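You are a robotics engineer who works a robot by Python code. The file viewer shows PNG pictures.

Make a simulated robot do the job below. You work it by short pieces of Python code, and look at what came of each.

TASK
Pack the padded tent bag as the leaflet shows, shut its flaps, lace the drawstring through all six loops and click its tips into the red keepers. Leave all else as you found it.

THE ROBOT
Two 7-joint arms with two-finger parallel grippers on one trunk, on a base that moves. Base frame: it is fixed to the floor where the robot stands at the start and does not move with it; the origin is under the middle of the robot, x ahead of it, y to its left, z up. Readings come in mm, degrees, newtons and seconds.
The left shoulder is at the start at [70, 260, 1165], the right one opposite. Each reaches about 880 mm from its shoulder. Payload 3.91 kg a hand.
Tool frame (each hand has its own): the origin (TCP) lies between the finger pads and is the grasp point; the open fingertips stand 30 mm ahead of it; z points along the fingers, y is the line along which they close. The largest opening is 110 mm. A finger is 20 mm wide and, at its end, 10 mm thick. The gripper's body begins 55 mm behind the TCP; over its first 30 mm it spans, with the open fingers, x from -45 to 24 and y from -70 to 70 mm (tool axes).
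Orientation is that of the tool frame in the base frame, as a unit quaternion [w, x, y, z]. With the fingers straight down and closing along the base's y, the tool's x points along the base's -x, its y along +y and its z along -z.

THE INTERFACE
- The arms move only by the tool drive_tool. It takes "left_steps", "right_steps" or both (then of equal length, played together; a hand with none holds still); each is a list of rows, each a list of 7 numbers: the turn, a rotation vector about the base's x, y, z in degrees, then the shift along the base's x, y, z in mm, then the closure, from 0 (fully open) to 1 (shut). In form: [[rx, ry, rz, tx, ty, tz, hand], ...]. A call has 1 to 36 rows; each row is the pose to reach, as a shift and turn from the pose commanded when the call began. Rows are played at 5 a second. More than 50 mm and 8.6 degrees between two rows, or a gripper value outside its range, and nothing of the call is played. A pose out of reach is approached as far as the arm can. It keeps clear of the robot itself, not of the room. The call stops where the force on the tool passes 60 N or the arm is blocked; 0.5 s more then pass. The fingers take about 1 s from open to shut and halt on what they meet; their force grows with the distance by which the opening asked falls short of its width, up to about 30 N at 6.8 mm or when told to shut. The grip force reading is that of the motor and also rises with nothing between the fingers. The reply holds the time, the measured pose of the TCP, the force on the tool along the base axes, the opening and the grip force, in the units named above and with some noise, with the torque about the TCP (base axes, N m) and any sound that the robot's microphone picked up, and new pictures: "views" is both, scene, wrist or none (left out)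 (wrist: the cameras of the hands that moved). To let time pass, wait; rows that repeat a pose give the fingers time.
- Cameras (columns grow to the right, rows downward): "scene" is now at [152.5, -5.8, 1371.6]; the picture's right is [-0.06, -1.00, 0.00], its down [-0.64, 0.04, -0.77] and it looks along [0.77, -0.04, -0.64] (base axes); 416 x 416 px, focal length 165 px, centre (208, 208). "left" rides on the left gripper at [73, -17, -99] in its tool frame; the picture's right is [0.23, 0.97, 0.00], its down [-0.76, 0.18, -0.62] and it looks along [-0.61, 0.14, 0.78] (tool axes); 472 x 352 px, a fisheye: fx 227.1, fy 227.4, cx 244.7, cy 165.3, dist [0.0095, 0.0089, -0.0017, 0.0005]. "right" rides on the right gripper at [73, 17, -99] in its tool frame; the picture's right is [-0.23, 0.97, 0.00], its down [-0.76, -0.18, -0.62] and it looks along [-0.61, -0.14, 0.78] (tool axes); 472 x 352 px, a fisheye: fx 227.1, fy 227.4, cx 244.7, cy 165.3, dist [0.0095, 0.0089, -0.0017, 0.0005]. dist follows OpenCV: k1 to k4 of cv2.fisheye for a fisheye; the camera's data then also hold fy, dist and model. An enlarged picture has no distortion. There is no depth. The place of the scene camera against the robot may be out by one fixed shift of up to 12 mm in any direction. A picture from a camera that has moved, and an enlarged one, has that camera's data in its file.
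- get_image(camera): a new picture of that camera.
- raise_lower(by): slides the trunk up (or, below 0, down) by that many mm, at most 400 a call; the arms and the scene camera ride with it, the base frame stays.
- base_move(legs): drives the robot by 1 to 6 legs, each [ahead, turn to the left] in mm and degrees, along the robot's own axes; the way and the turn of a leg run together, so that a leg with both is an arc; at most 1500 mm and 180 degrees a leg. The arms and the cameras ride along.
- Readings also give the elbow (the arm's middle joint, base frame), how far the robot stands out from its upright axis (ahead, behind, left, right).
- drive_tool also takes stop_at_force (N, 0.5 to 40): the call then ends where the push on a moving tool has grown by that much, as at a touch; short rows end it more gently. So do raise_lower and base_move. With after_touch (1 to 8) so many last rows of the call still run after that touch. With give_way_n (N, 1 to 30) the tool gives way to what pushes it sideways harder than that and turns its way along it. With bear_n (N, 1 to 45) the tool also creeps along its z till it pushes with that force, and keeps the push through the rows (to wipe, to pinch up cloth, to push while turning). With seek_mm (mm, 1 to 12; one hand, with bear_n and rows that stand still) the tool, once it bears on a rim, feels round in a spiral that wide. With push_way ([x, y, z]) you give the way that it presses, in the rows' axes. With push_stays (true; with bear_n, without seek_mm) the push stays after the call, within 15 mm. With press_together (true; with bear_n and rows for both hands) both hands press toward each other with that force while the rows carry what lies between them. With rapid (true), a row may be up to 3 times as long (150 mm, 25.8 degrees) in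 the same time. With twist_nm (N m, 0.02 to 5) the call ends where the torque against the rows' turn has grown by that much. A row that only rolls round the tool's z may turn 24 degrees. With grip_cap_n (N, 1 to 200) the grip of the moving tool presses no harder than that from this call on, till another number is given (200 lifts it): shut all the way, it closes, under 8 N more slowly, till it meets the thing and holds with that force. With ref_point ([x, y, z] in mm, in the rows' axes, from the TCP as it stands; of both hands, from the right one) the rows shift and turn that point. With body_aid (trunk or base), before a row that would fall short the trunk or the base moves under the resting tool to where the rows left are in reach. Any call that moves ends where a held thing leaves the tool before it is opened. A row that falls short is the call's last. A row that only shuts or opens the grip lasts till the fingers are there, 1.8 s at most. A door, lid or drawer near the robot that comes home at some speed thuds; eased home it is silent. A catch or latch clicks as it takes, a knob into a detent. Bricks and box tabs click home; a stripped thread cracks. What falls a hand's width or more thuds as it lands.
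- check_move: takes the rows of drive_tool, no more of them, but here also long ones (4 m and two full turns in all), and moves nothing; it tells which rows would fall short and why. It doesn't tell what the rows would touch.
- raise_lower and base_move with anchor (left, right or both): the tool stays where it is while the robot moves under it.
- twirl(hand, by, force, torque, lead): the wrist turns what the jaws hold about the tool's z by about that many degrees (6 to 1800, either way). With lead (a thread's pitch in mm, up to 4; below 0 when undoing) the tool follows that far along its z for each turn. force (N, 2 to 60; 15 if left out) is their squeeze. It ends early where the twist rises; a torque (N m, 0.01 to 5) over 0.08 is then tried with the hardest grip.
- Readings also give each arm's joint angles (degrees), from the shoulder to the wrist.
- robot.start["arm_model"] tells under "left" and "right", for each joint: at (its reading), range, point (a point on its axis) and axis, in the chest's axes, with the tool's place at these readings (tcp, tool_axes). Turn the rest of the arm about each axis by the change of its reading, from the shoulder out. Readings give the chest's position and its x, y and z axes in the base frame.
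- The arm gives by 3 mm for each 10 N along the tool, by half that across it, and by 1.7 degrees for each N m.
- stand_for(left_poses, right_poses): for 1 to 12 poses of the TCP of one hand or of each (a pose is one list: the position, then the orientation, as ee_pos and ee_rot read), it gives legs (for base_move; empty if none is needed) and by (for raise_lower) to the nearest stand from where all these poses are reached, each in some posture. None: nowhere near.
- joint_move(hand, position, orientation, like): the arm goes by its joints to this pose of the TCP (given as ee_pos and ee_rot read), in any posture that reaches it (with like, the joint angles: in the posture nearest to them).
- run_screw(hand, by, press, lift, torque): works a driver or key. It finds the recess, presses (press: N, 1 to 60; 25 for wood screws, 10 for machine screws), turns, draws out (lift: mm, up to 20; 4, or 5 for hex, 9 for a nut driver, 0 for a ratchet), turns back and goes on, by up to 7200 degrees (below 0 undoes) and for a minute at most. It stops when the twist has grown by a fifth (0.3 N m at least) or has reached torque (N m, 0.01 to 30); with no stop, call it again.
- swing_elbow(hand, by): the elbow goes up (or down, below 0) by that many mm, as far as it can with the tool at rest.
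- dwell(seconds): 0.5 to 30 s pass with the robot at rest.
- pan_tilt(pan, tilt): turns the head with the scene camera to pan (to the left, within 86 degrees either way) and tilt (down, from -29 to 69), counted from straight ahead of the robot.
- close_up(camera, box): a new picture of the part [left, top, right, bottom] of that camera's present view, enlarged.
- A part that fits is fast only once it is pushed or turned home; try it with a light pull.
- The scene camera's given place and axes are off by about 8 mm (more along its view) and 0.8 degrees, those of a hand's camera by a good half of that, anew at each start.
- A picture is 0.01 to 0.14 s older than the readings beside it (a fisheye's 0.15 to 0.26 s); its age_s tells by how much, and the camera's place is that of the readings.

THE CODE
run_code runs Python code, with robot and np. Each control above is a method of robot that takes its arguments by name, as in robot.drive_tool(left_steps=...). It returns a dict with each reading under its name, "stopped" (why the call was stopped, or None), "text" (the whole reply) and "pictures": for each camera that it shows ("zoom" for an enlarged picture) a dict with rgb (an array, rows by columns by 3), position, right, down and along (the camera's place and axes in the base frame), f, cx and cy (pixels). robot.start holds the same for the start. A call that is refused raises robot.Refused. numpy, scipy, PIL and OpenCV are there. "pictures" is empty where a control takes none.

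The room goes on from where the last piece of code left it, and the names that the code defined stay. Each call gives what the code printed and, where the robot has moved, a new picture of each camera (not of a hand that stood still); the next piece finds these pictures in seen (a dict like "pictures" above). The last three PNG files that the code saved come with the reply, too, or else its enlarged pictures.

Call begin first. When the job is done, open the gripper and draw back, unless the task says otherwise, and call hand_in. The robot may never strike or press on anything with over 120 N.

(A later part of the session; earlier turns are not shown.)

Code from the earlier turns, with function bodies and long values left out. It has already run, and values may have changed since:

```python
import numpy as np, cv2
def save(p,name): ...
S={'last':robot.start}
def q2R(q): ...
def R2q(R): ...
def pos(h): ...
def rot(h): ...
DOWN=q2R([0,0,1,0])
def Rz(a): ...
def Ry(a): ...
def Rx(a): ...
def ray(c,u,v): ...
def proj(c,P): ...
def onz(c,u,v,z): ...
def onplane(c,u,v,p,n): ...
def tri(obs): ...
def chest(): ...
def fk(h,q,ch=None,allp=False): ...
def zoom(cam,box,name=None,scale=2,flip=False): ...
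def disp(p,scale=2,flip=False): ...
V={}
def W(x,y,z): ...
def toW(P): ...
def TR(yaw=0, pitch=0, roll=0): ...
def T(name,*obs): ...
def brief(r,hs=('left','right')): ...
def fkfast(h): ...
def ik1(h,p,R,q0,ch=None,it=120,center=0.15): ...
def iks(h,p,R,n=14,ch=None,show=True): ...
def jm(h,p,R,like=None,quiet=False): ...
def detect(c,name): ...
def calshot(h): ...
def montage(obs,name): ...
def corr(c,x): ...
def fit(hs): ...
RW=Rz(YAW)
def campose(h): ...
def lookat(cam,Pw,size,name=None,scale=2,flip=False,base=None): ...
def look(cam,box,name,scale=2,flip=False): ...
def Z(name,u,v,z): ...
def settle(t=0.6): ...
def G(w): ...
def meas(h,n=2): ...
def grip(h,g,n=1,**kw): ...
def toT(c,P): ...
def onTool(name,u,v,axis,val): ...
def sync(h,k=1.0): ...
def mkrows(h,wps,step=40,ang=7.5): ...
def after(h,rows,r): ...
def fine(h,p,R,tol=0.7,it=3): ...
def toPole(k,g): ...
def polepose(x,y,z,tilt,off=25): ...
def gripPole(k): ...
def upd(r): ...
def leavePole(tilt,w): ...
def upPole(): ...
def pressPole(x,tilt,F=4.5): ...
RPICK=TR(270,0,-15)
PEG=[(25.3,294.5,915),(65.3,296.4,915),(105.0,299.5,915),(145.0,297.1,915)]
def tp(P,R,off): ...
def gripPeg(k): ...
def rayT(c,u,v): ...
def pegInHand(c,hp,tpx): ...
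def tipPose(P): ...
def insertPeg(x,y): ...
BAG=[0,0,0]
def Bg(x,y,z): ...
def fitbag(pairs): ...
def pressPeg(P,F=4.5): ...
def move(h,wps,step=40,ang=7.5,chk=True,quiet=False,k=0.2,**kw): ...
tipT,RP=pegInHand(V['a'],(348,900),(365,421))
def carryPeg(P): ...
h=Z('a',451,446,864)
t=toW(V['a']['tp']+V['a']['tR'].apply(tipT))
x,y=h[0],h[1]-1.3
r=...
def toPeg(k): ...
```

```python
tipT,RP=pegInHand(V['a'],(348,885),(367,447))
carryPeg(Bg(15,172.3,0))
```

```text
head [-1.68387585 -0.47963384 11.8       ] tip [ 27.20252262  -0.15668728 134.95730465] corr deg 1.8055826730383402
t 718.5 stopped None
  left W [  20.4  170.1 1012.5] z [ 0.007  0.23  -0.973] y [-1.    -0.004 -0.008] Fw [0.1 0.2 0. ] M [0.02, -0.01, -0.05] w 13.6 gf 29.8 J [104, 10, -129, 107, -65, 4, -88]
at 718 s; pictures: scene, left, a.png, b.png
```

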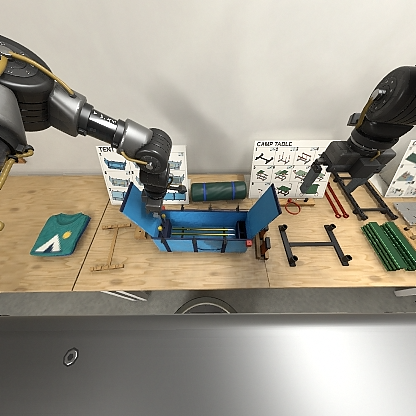

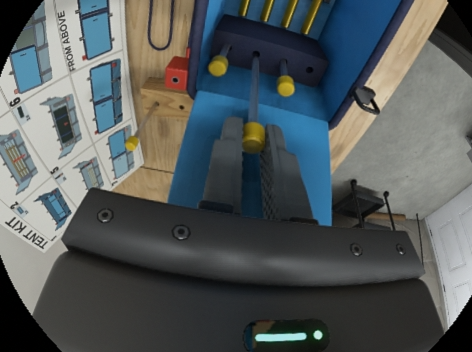

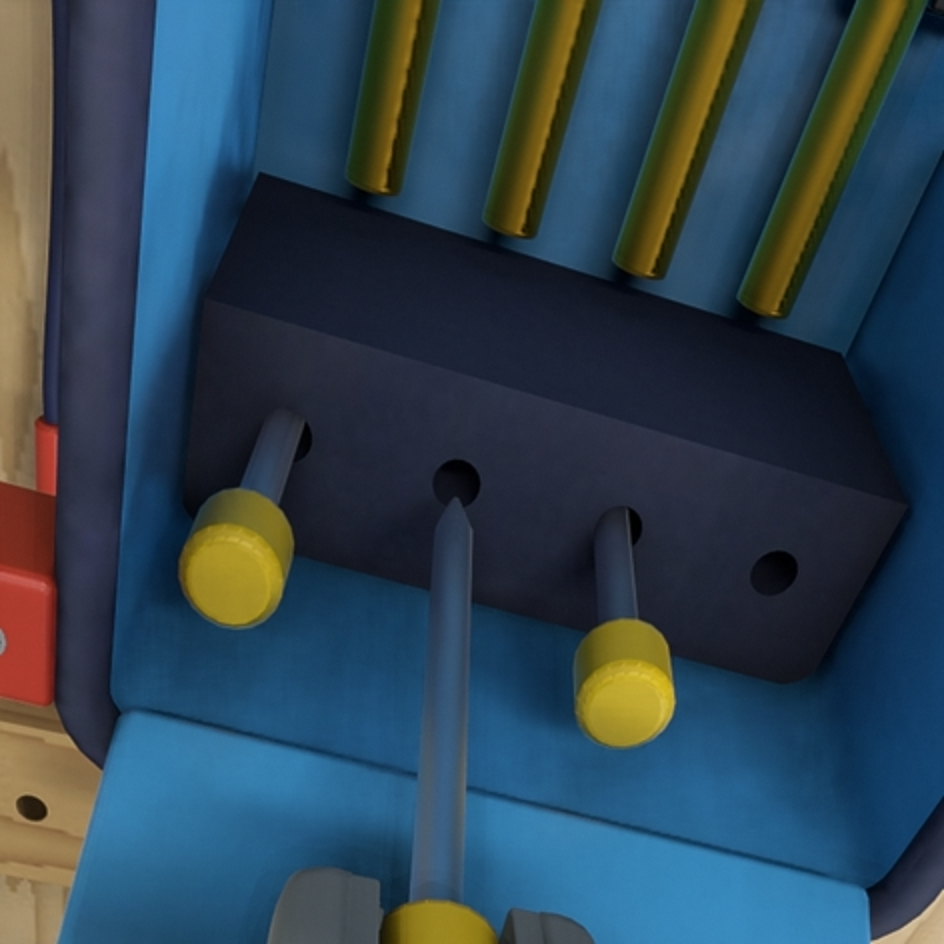

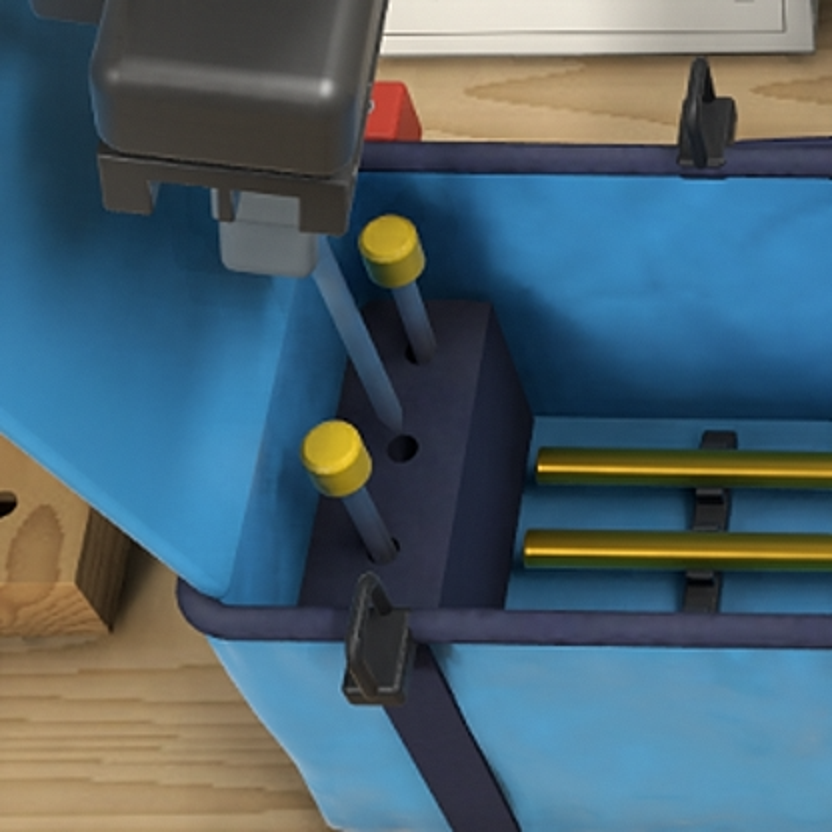

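```python
h=Z('a',456,483,864); t=toW(V['a']['tp']+V['a']['tR'].apply(tipT)); print(h,t)
x,y=h[0]-0.3,h[1]-0.5
r=insertPeg(x,y); assert not r['stopped']
r=move('left',[(tipPose((x,y,819)),RP,1)],step=3,stop_at_force=4)
grip('left',G(20),3)
sync('left'); move('left',[(pos('left')+RW.apply([0,-4,35]),None,None)],step=5,stop_at_force=5); settle()
c=lookat('left',(10,173,890),150,'c')
PEG[3]=(147.0,293.0,915)
toPeg(3); gripPeg(3)
c=look('left',[190,0,350,160],'a')
```

```text
[ 20.4 176.4 864. ] [ 21.73439641 174.71386894 874.91217338]
t 721.9 stopped None
  left W [ 18.1 170.6 990.7] z [ 0.007  0.23  -0.973] y [-1.    -0.004 -0.008] Fw [ 0.3 -0.8 -0.4] M [0.01, -0.03, -0.01] w 13.6 gf 30.1 J [101, 10, -130, 105, -64, 1, -88]
t 724.1 stopped None
  left W [ 19.2 171.1 965. ] z [ 0.007  0.23  -0.973] y [-1.    -0.004 -0.008] Fw [ 0.4 -0.8 -0.6] M [0.0, 0.0, 0.01] w 13.6 gf 29.9 J [96, 10, -128, 102, -66, -2, -90]
t 725.1 stopped None
  left W [ 18.9 170.4 956.1] z [ 0.006  0.229 -0.973] y [-1.    -0.005 -0.007] Fw [ 0.5 -0.2  0.7] M [-0.02, -0.03, 0.01] w 13.6 gf 30.4 J [95, 10, -129, 101, -65, -2, -91]
t 726.1 stopped None
  left W [ 19.1 170.3 955.9] z [ 0.006  0.229 -0.973] y [-1.    -0.005 -0.007] Fw [-0.2 -0.3  0.1] M [-0.04, 0.01, -0.02] w 19.4 gf 0.1 J [95, 10, -129, 101, -65, -2, -91]
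t 728.1 stopped None
  left W [ 19.2 166.9 991.6] z [ 0.006  0.229 -0.973] y [-1.    -0.005 -0.007] Fw [-0.3 -0.9  0.2] M [0.0, 0.01, 0.01] w 19.4 gf 0.0 J [99, 10, -126, 104, -68, 0, -89]
t 746.6 stopped None
  left W [146.6 297.1 931.9] z [-0.005 -0.261 -0.965] y [ 1.    -0.006 -0.004] Fw [ 0.4 -0.4 -0.2] M [-0.02, -0.02, -0.01] w 13.4 gf 30.1 J [85, 32, -119, 67, -50, 20, 39]
t 749.6 stopped None
  left W [146.9 296.1 982.1] z [-0.004 -0.26  -0.966] y [ 1.    -0.006 -0.002] Fw [ 0.9  0.3 -0.9] M [0.0, 0.02, 0.02] w 13.4 gf 30.5 J [90, 35, -117, 72, -55, 20, 41]
at 752 s; pictures: scene, left, c.png, a.png
```

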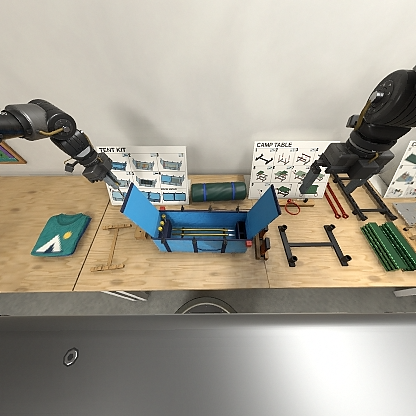

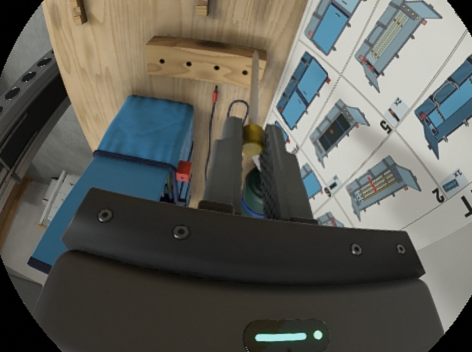

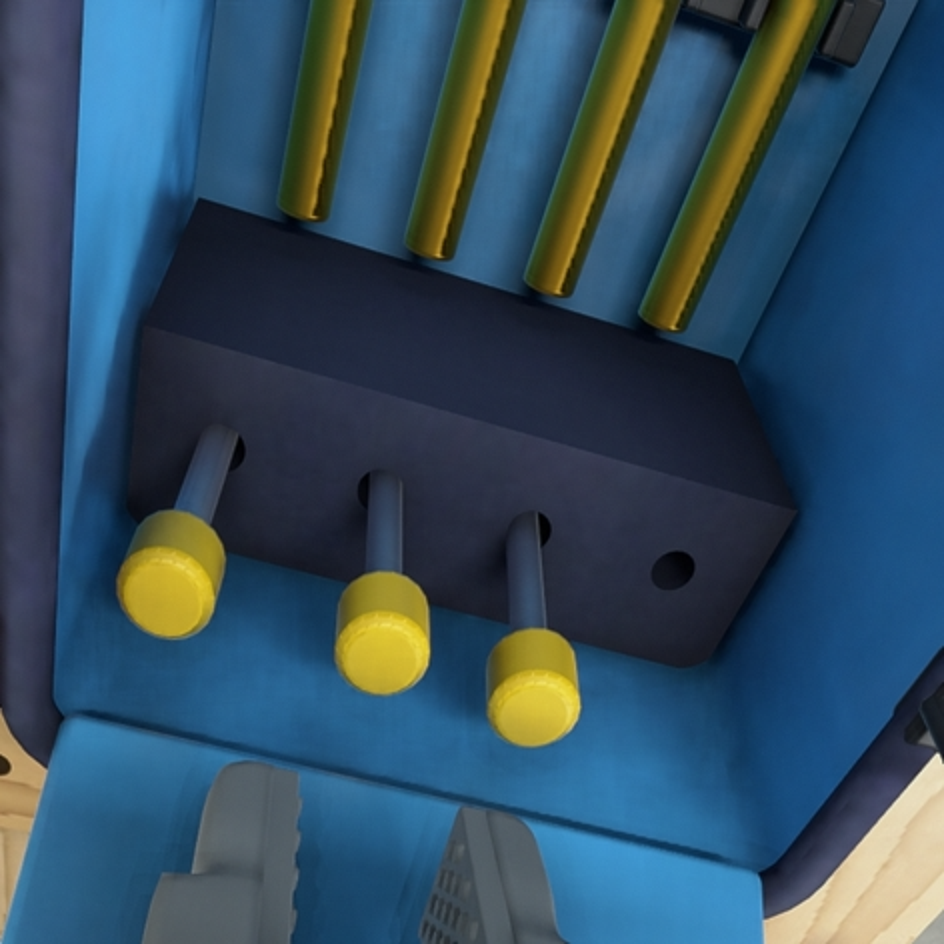

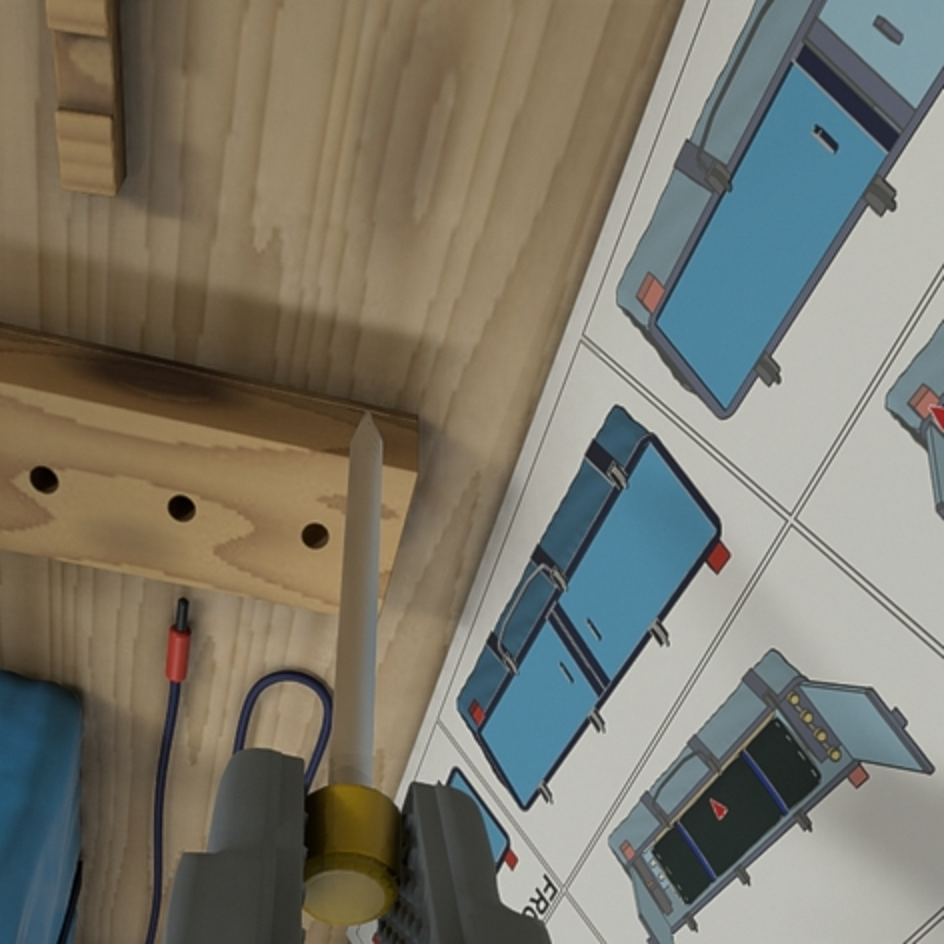

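```python
tipT,RP=pegInHand(V['a'],(348,897),(368,411))
carryPeg(Bg(-45,172.3,0))
```

```text
head [-4.11696714  1.65400616 11.8       ] tip [ 33.66822265   0.5146838  132.51963957] corr deg 2.434630990830976
t 767.5 stopped None
  left W [ -37.7  168.9 1010.5] z [-0.003  0.299 -0.954] y [-1.    -0.002  0.002] Fw [-0.3 -0.5  0.2] M [0.04, 0.01, 0.02] w 13.3 gf 30.4 J [104, 6, -129, 117, -67, 1, -75]
at 767 s; pictures: scene, left, a.png, b.png
```

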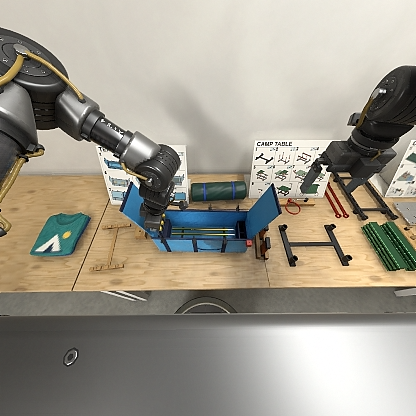

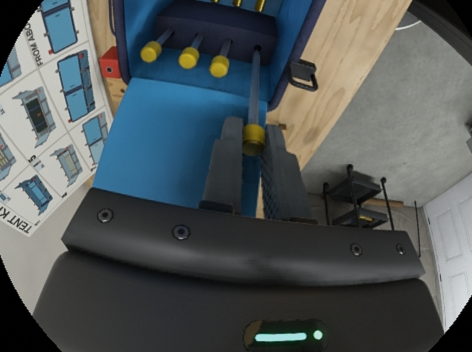

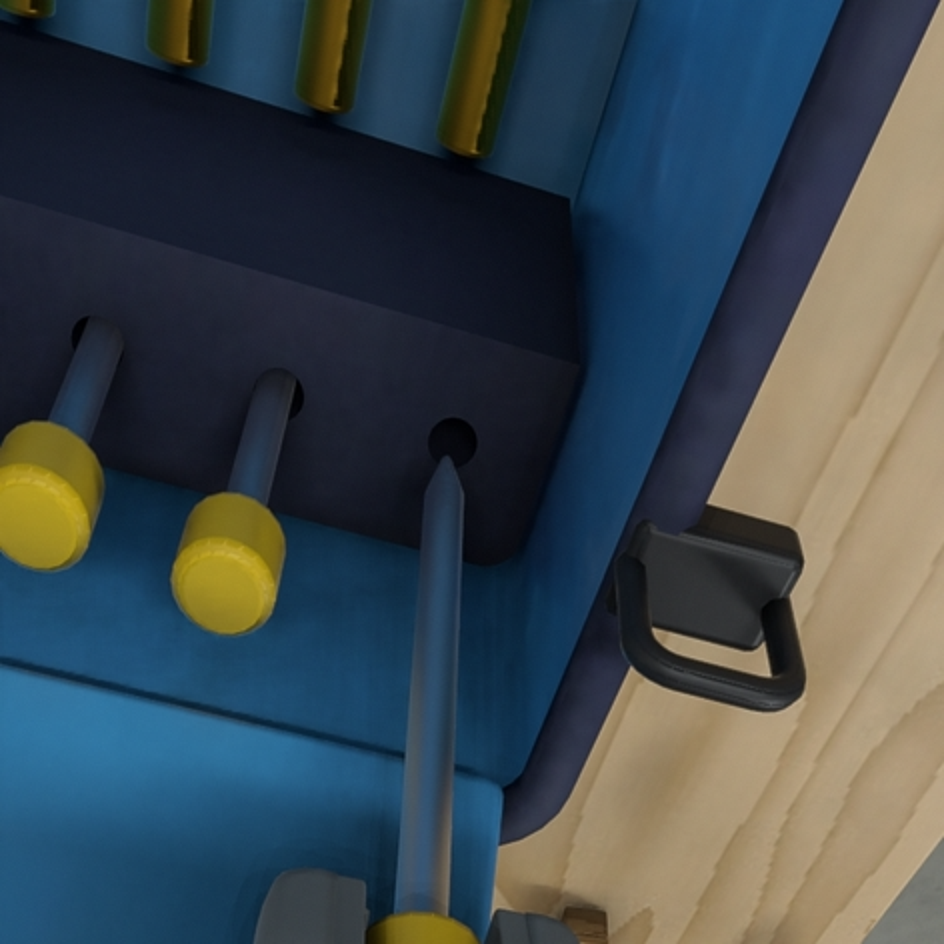

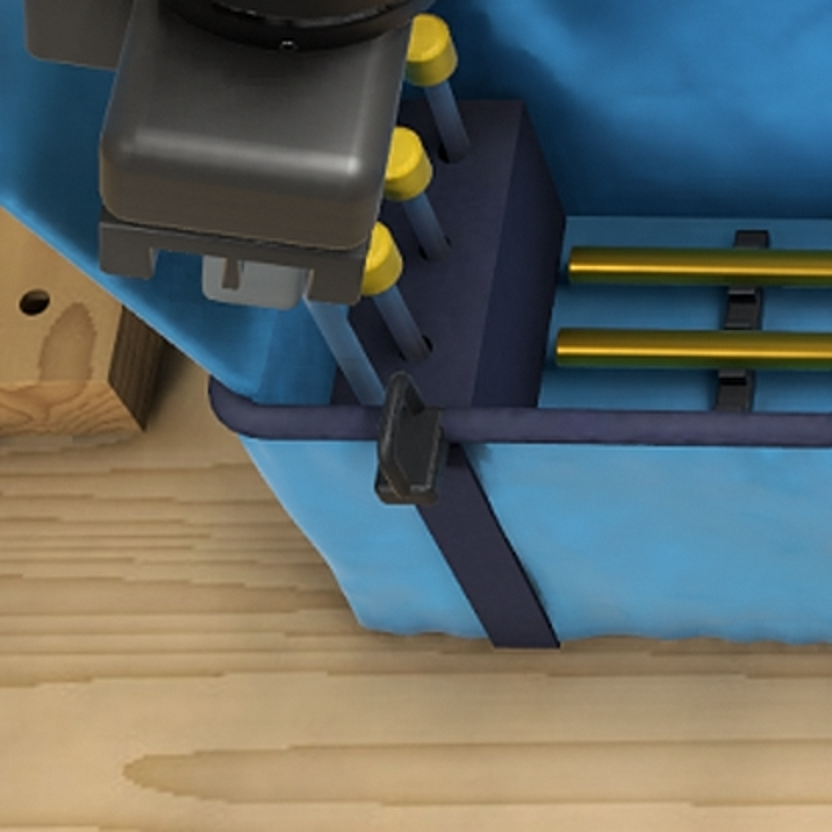

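```python
h=Z('a',453,442,864); t=toW(V['a']['tp']+V['a']['tR'].apply(tipT)); print(h,t)
x,y=h[0],h[1]-0.5
r=insertPeg(x,y); assert not r['stopped']
grip('left',G(19),3)
sync('left'); move('left',[(pos('left')+RW.apply([0,-2,35]),None,None)],step=5,stop_at_force=5)
move('left',[(W(0,130,1030),TR(90,0,10),G(70))],quiet=True); settle()
c=lookat('left',(10,173,890),170,'c')
move('left',[(W(0,60,1200),TR(110),None),(W(-30,380,1220),TR(180),None)],quiet=True)
move('right',[(W(-20,-380,1200),TR(180),G(60)),(W(-10,-370,1030),TR(150),None)],quiet=True); settle()
c=lookat('right',(-20,-265,880),200,'a')
move('right',[(W(-10,-380,1000),TR(90),None)],quiet=True); settle()
c=lookat('right',(-20,-265,880),200,'b')
```

```text
[-38.8 177.  864. ] [-38.53049472 176.32914045 873.97588989]
t 770.8 stopped None
  left W [-38.7 168.6 990. ] z [-0.004  0.3   -0.954] y [-1.     0.     0.004] Fw [-0.3  0.6  0.2] M [0.06, -0.02, 0.02] w 13.3 gf 30.3 J [101, 6, -130, 115, -67, -1, -76]
t 773.1 stopped None
  left W [-38.  167.7 962.4] z [-0.002  0.29  -0.957] y [-1.     0.006  0.004] Fw [-1.   0.2  0.4] M [0.02, 0.07, 0.01] w 13.3 gf 29.9 J [98, 5, -132, 112, -66, -3, -78]
t 774.1 stopped None
  left W [-38.  167.4 962.2] z [-0.003  0.295 -0.956] y [-1.     0.007  0.006] Fw [-0.1 -0.4  0.3] M [-0.01, -0.01, -0.02] w 18.6 gf 0.0 J [98, 5, -132, 112, -66, -3, -78]
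t 776.2 stopped None
  left W [-36.8 166.1 999.6] z [-0.003  0.295 -0.956] y [-1.     0.007  0.006] Fw [-0.4  0.1 -0.5] M [0.0, 0.01, 0.01] w 18.6 gf 0.1 J [102, 6, -129, 116, -67, 0, -76]
at 788 s; pictures: scene, right, left, c.png, a.png, b.png
```

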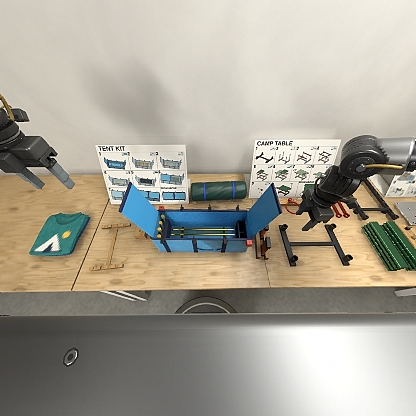

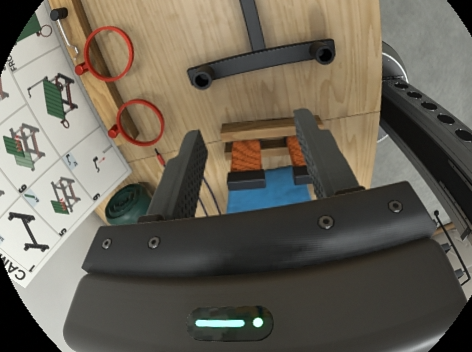

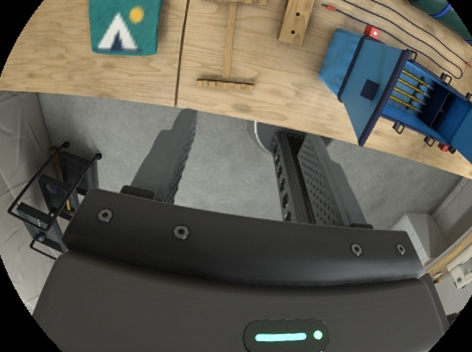

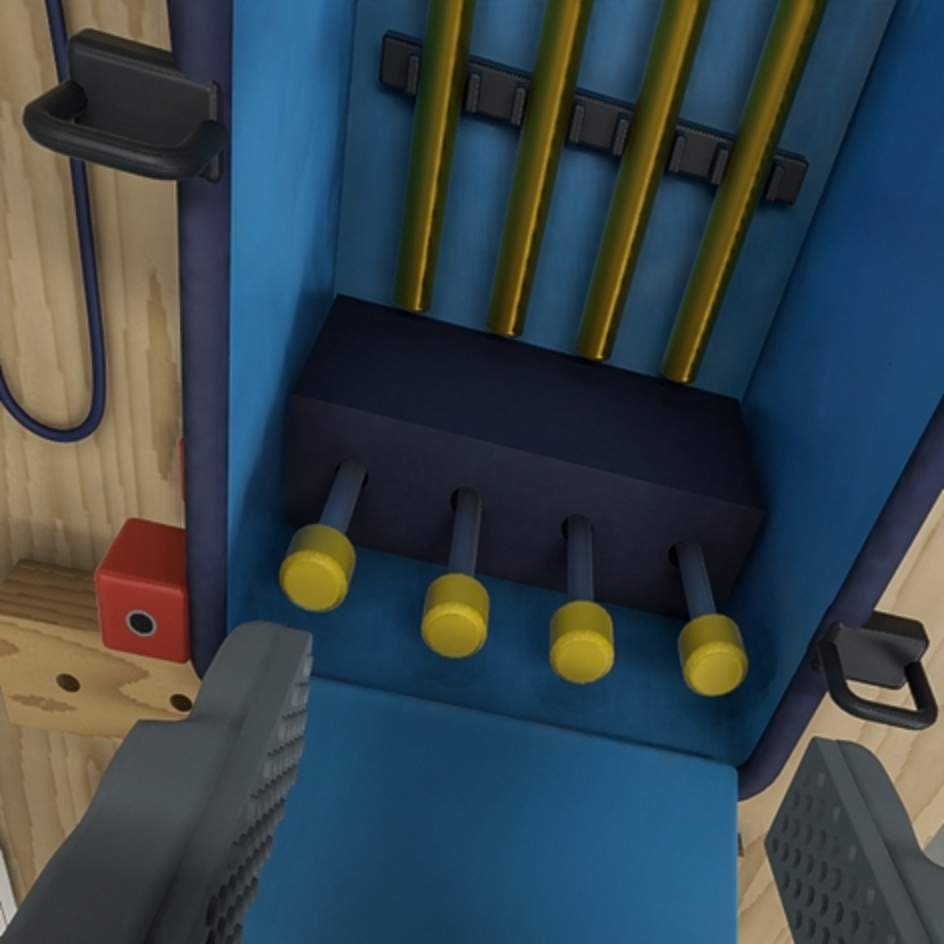

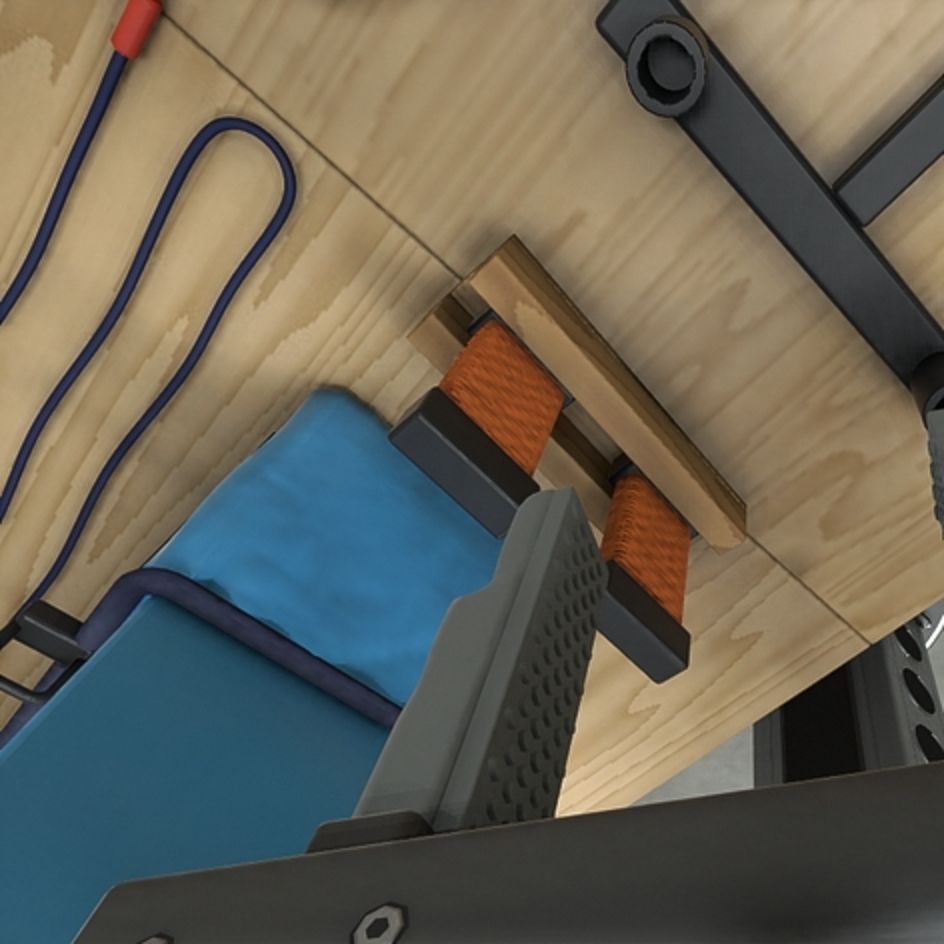

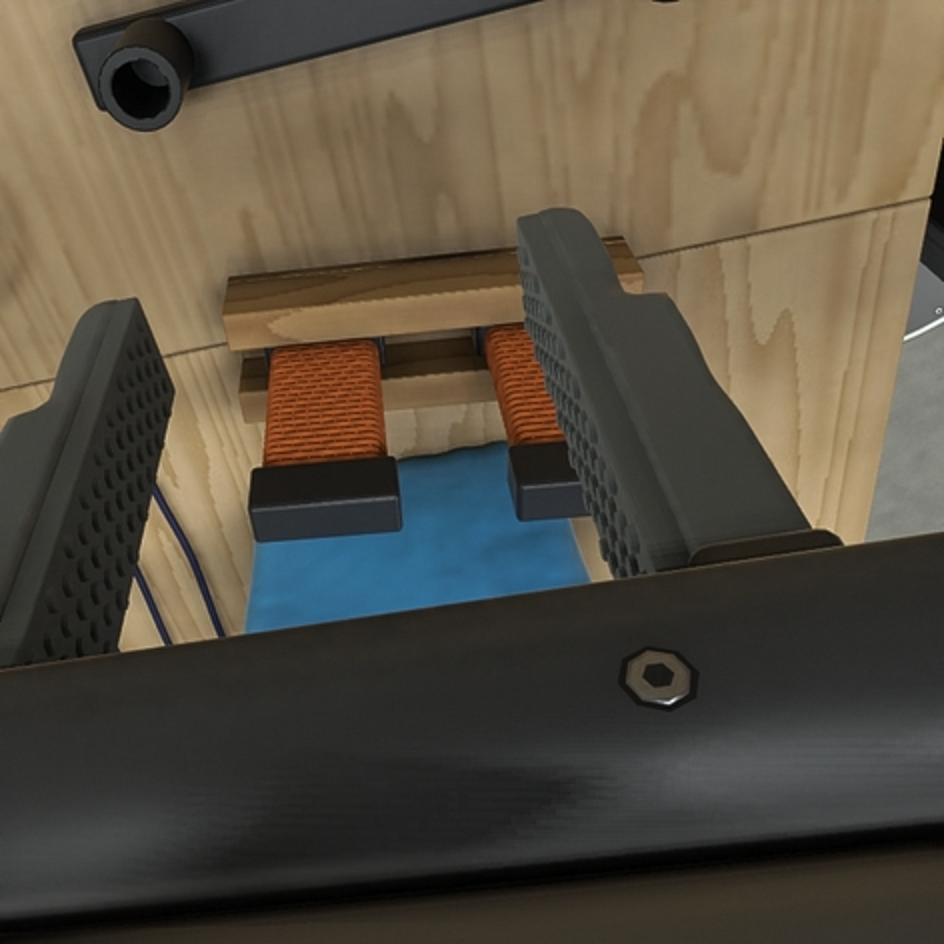

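```python
V['Wa']=V['a'];V['Wb']=V['b']
T('rear +y',('Wa',389,436),('Wb',257,540))
T('rear -y',('Wa',411,415),('Wb',251,510))
T('front +y',('Wa',498,538),('Wb',400,529))
T('head bottom rear -y',('Wa',437,386),('Wb',250,469))
T('stand',('Wa',514,235),('Wb',229,277))
T('stand top',('Wa',497,252),('Wb',223,315))
move('right',[(W(-50,-385,1010),TR(110,0,5),G(100))],quiet=True); settle()
c=lookat('right',(-20,-265,880),200,'Wc')
move('right',[(W(-30,-380,1200),TR(150),None),(W(0,-100,1220),TR(240),None),(W(0,-120,1030),TR(270,0,-10),G(70))],quiet=True); settle()
c=lookat('right',(0,-175,880),190,'Wd')
move('right',[(W(-30,-110,1060),TR(240,0,-20),None)],quiet=True); settle()
c=lookat('right',(0,-175,880),190,'We')
```

```text
rear +y W [  37.7 -266.5  902.2] [0.1, 0.1]
rear -y W [  37.  -275.3  898.5] [0.6, 0.6]
front +y W [  -6.3 -260.8  902.3] [0.3, 0.3]
head bottom rear -y W [  36.3 -281.7  886.4] [0.5, 0.5]
stand W [  46.7 -297.9  785.2] [0.3, 0.3]
stand top W [  47.  -298.5  814.3] [0.4, 0.4]
at 798 s; pictures: scene, right, Wc.png, Wd.png, We.png
```

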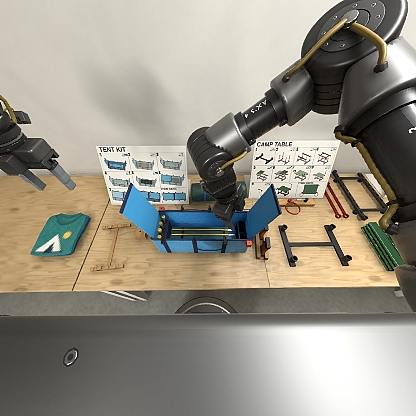

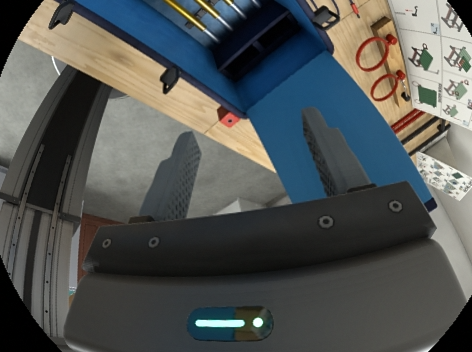

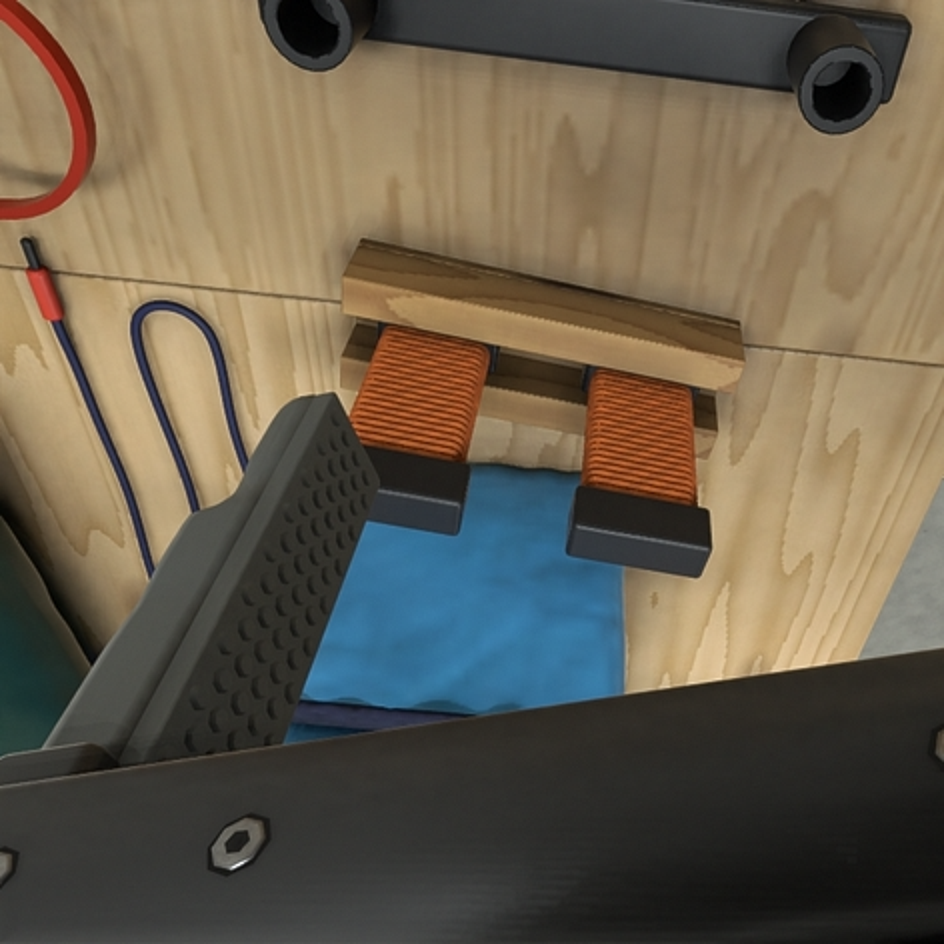

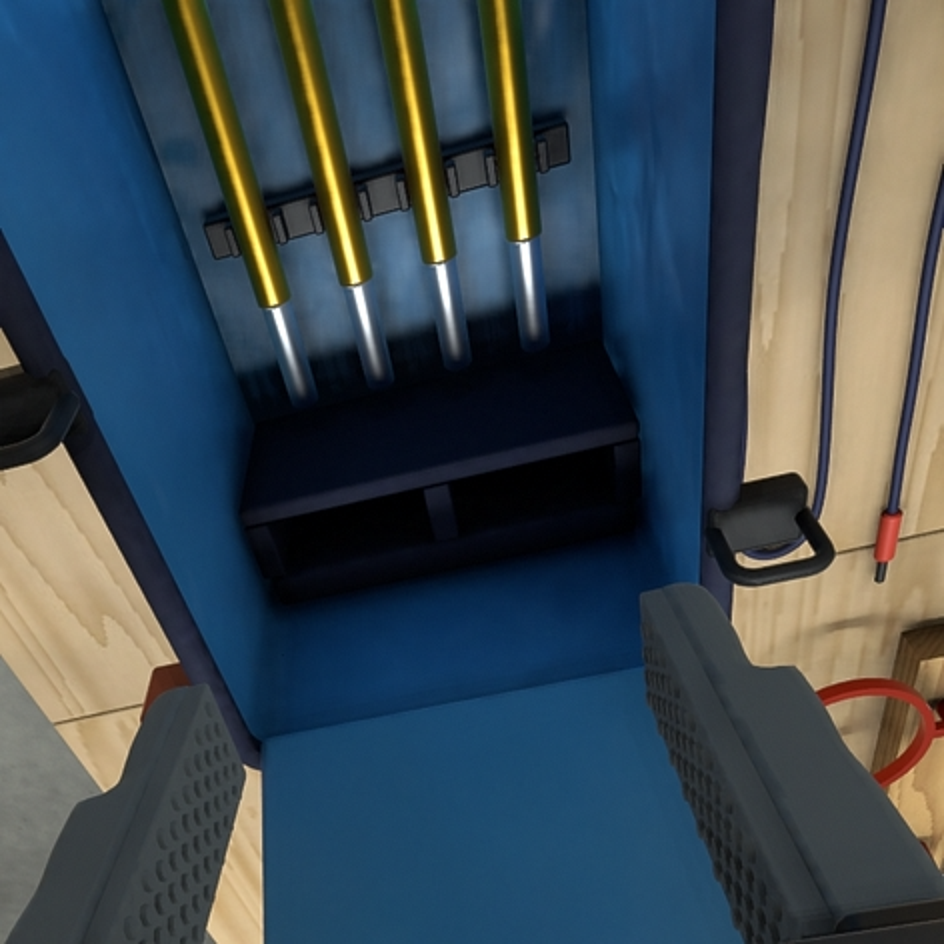

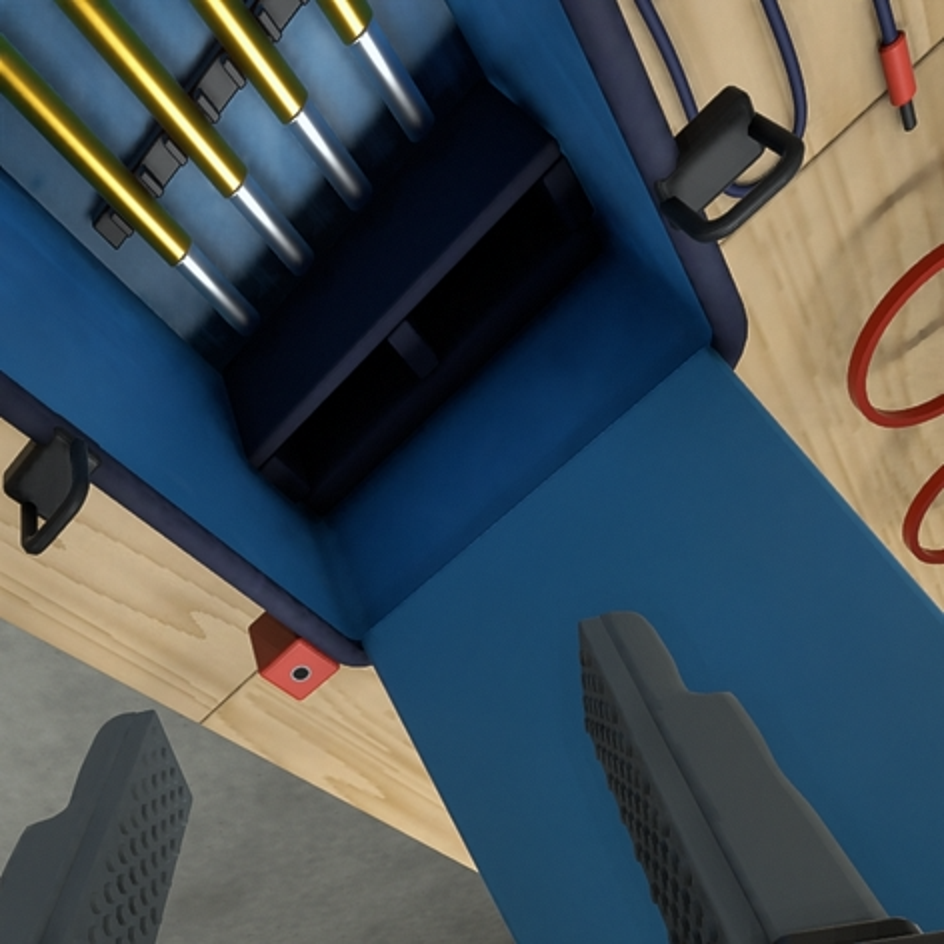

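```python
T('W1 front +y',('Wa',498,538),('Wb',400,529),('Wc',459,534))
T('W2 rear +y',('Wb',521,521),('Wc',567,553))
T('W2 front +y',('Wa',660,683),('Wc',700,577))
T('W2 front -y',('Wa',689,666),('Wc',711,544))
T('stand',('Wa',514,235),('Wb',229,277),('Wc',362,239))
T('stand top',('Wa',497,252),('Wb',223,315),('Wc',343,275))
T('stand top front',('Wa',746,535),('Wb',644,271),('Wc',744,361))
T('tipB sleeve rear',('Wa',121,55),('Wc',54,319),('Wd',892,514),('We',891,39))
T('tipB sleeve front',('Wc',38,271),('Wd',884,558),('We',904,102))
T('tipB end',('Wc',26,240),('Wd',879,581),('We',910,128))
T('div near',('Wd',436,486),('We',397,331))
T('div far',('Wd',447,540),('We',432,372))
T('pocket rear in near',('Wd',613,446),('We',543,180))
T('pocket front in near',('Wd',268,525),('We',275,457))
T('hinge front',('Wd',262,740),('We',362,640))
T('pole joint front',('Wd',275,306),('We',181,258))
T('pole joint rear',('Wd',525,239),('We',361,35))
print(Z('We',301,674,938),Z('We',712,347,927))
for n,pts in (('Wb',[(257,540),(251,510),(400,529),(400,496)]),('Wc',[(459,534),(462,501),(567,553),(570,524),(700,577),(711,544)]),('Wa',[(389,436),(411,415),(498,538),(660,683),(689,666)])):
    print(n,[Z(n,*p,902)[:2] for p in pts])
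```

```text
W1 front +y W [  -6.1 -261.3  902.7] [0.5, 0.2, 0.4]
W2 rear +y W [ -40.8 -274.3  919.9] [0.6, 0.6]
W2 front +y W [ -84.7 -254.3  905.5] [0.1, 0.1]
W2 front -y W [ -86.3 -268.   904.4] [0.8, 0.8]
stand W [  46.8 -299.3  787.9] [0.7, 0.6, 0.9]
stand top W [  47.  -299.6  816.4] [0.1, 0.9, 0.8]
stand top front W [-101.8 -281.9  816.6] [0.7, 1.3, 0.8]
tipB sleeve rear W [ 170.9 -253.2  795.7] [1.6, 1.5, 1.9, 0.9]
tipB sleeve front W [ 170.7 -275.5  794.9] [0.3, 1.3, 1.0]
tipB end W [ 171.4 -287.5  793.5] [0.6, 1.5, 0.9]
div near W [ -10.  -230.9  726.5] [0.0, 0.0]
div far W [  -9.4 -250.6  740.3] [0.8, 0.8]
pocket rear in near W [  65.8 -211.4  767.3] [0.0, 0.0]
pocket front in near W [ -88.2 -223.4  738.3] [1.0, 1.0]
hinge front W [ -62.5 -190.1  927. ] [1.3, 1.3]
pole joint front W [ -57.1 -143.7  717. ] [0.7, 0.7]
pole joint rear W [  41.9 -132.6  762.6] [0.7, 0.7]
[ -77.4 -175.9  938. ] [  59.6 -194.1  927. ]
Wb [array([  37.8, -266.5]), array([  36.1, -279.1]), array([  -6.1, -260.8]), array([  -8.5, -274.2])]
Wc [array([  -5.7, -261. ]), array([  -6.9, -275.6]), array([ -40.6, -256.6]), array([ -40.7, -269.9]), array([ -85.4, -250.7]), array([ -86.4, -266.6])]
Wa [array([  37.6, -266.2]), array([  36.8, -276.8]), array([  -6.6, -260.2]), array([ -86.9, -251.6]), array([ -88.4, -265.6])]
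at 798 s; pictures: none, as the robot has not moved
```

```python
for n,pts in (('Wd',[(243,517),(638,424)]),('We',[(253,465),(555,143)])):
    print(n,[np.round(toW(onplane(V[n],*p,W(*Bg(0,-158,0)),(RW*Rz(BAG[2])).apply([0,1,0]))),1) for p in pts])
print(Z('Wd',275,306,810),Z('Wd',525,239,810),Z('We',181,258,810),Z('We',361,35,810))
WY=-6.8
RWP=RW*Rz(WY)*Rx(22)*Rz(90)*DOWN
WIN=[(15.3,-270.5,894),(-63.5,-261,894)]
def toWinder(k):
    g=G(60); P=np.array(WIN[k])
    move('right',[(W(-10,-100,1120),TR(260),g),(W(-10,-100,1220),TR(240),g),(W(-30,-390,1210),TR(130),g),(W(P[0],-390,1020),RWP,g),(tp(P+[0,-15,40],RWP,20),RWP,g)],quiet=True)
    p=tp(P+[0,-3,25],RWP,20); move('right',[(p,RWP,g)],step=10,quiet=True); fine('right',toW(p),RWP)
toWinder(0); brief(S['last'],('right',))
c=lookat('right',WIN[0],190,'a'); c=lookat('scene',(0,-280,1000),130,'b')
```

```text
Wd [array([ -60.6, -152.9,  867.2]), array([  58.6, -157. ,  862.7])]
We [array([ -58. , -153. ,  870.6]), array([  60.4, -157. ,  864.2])]
[ -41.1 -116.9  810. ] [  37.8 -118.2  810. ] [ -39.6 -117.4  810. ] [  39.3 -119.3  810. ]
t 812.3 stopped None
  right W [  14.7 -280.3  936. ] z [ 0.047  0.375 -0.926] y [-0.993  0.121 -0.001] Fw [ 0.2 -0.  -0.1] M [0.03, 0.04, 0.0] w 60.4 gf 0.0 J [85, 50, -118, 106, -40, 0, 59]
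at 812 s; pictures: scene, right, a.png, b.png
```

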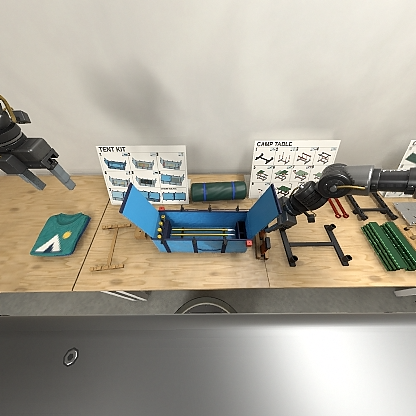

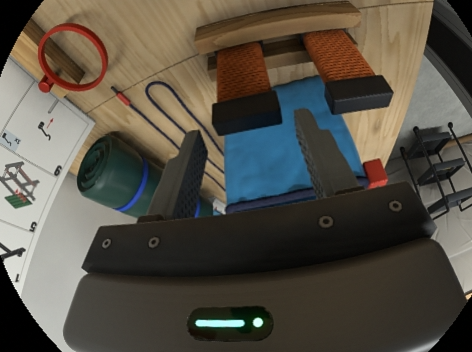

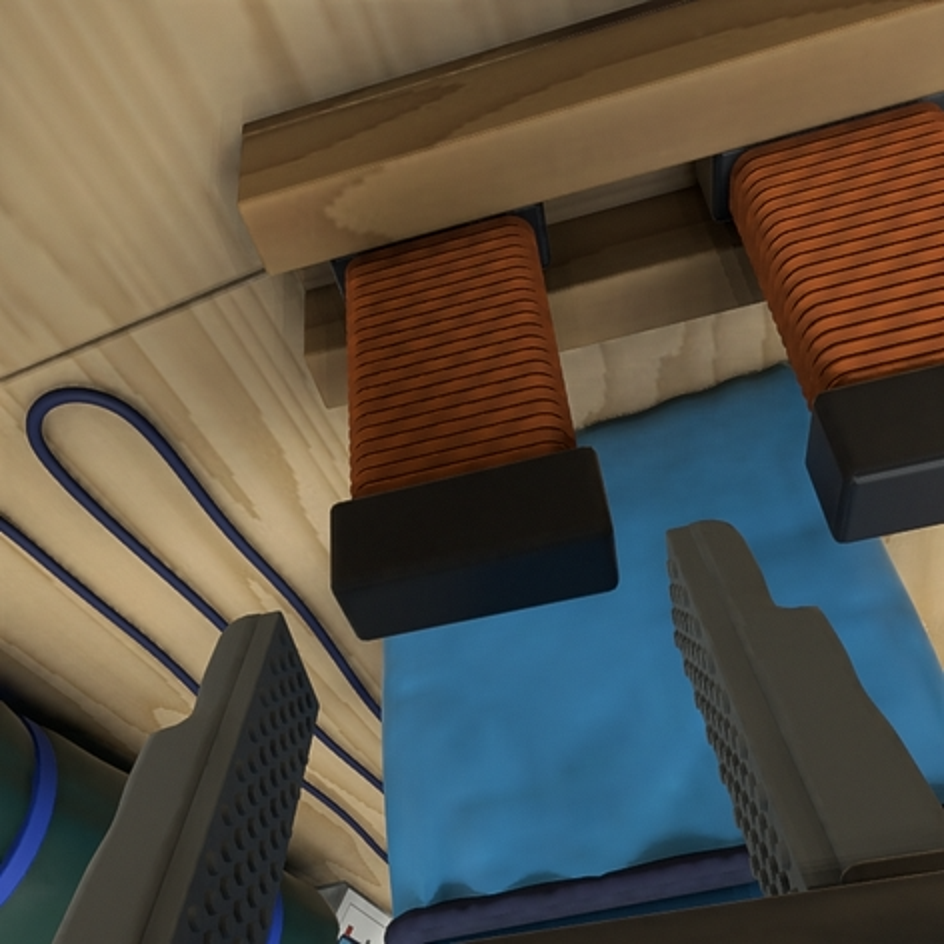

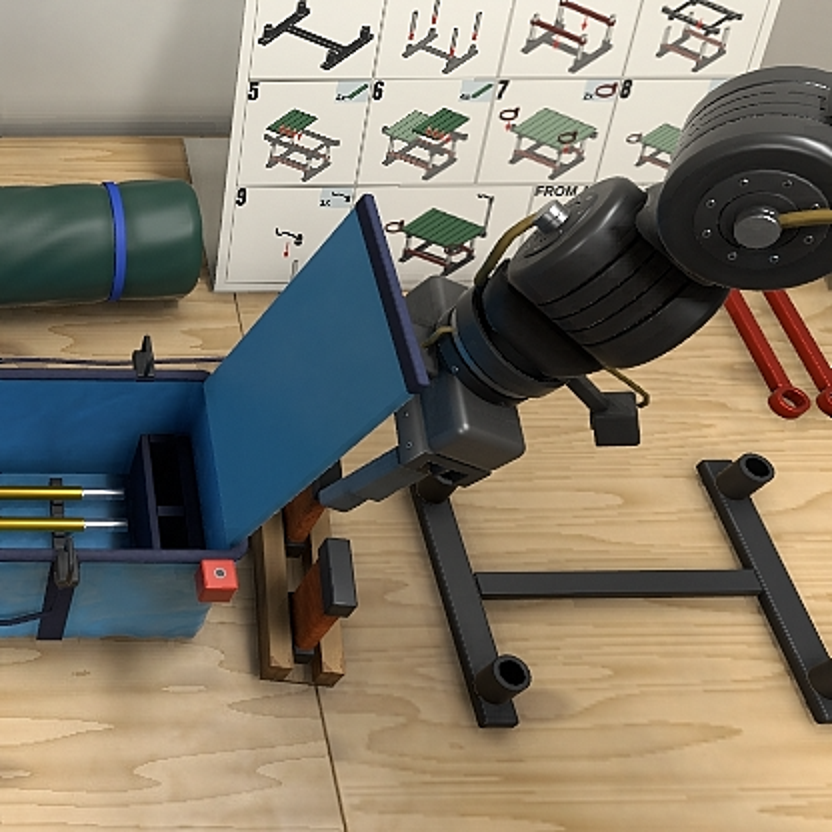

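```python
print([Z('a',*p,903)[:2] for p in [(360,641),(618,588),(333,592),(614,532),(838,543),(848,478)]])
def gripWinder(k):
    P=np.array(WIN[k]); p=tp(P,RWP,20)
    r=move('right',[(p,RWP,None)],step=4,stop_at_force=4,quiet=True); assert not r['stopped']
    fine('right',toW(p),RWP,tol=1.0)
    grip('right',1,2); assert 38<S['last']['right_width']<48
    sync('right'); r=move('right',[(pos('right')+[0,0,36],None,1)],step=3,stop_at_force=6); assert not r['stopped']
    move('right',[(pos('right')+RW.apply([0,-90,30]),None,1)],step=20,quiet=True); settle()
gripWinder(0)
c=look('right',[160,0,350,190],'a'); c=lookat('scene',toW(pos('right'))+[0,0,-50],60,'b')
```

```text
[array([  39.4, -263.3]), array([  -6.2, -257.5]), array([  37.8, -277.1]), array([  -8.3, -271.2]), array([ -42.2, -253. ]), array([ -43.6, -267.6])]
t 820.8 stopped None
  right W [  12.7 -277.6  911.7] z [ 0.037  0.368 -0.929] y [-0.993  0.115  0.007] Fw [ 0.2 -0.5  1.2] M [-0.02, 0.01, 0.04] w 45.0 gf 30.3 J [83, 48, -120, 103, -38, -1, 58]
t 823.6 stopped None
  right W [  14.  -279.2  948. ] z [ 0.037  0.368 -0.929] y [-0.993  0.115  0.007] Fw [-0.6  0.5 -0.8] M [0.04, -0.02, 0.02] w 45.0 gf 30.1 J [87, 49, -118, 107, -42, 0, 61]
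at 826 s; pictures: scene, right, a.png, b.png
```

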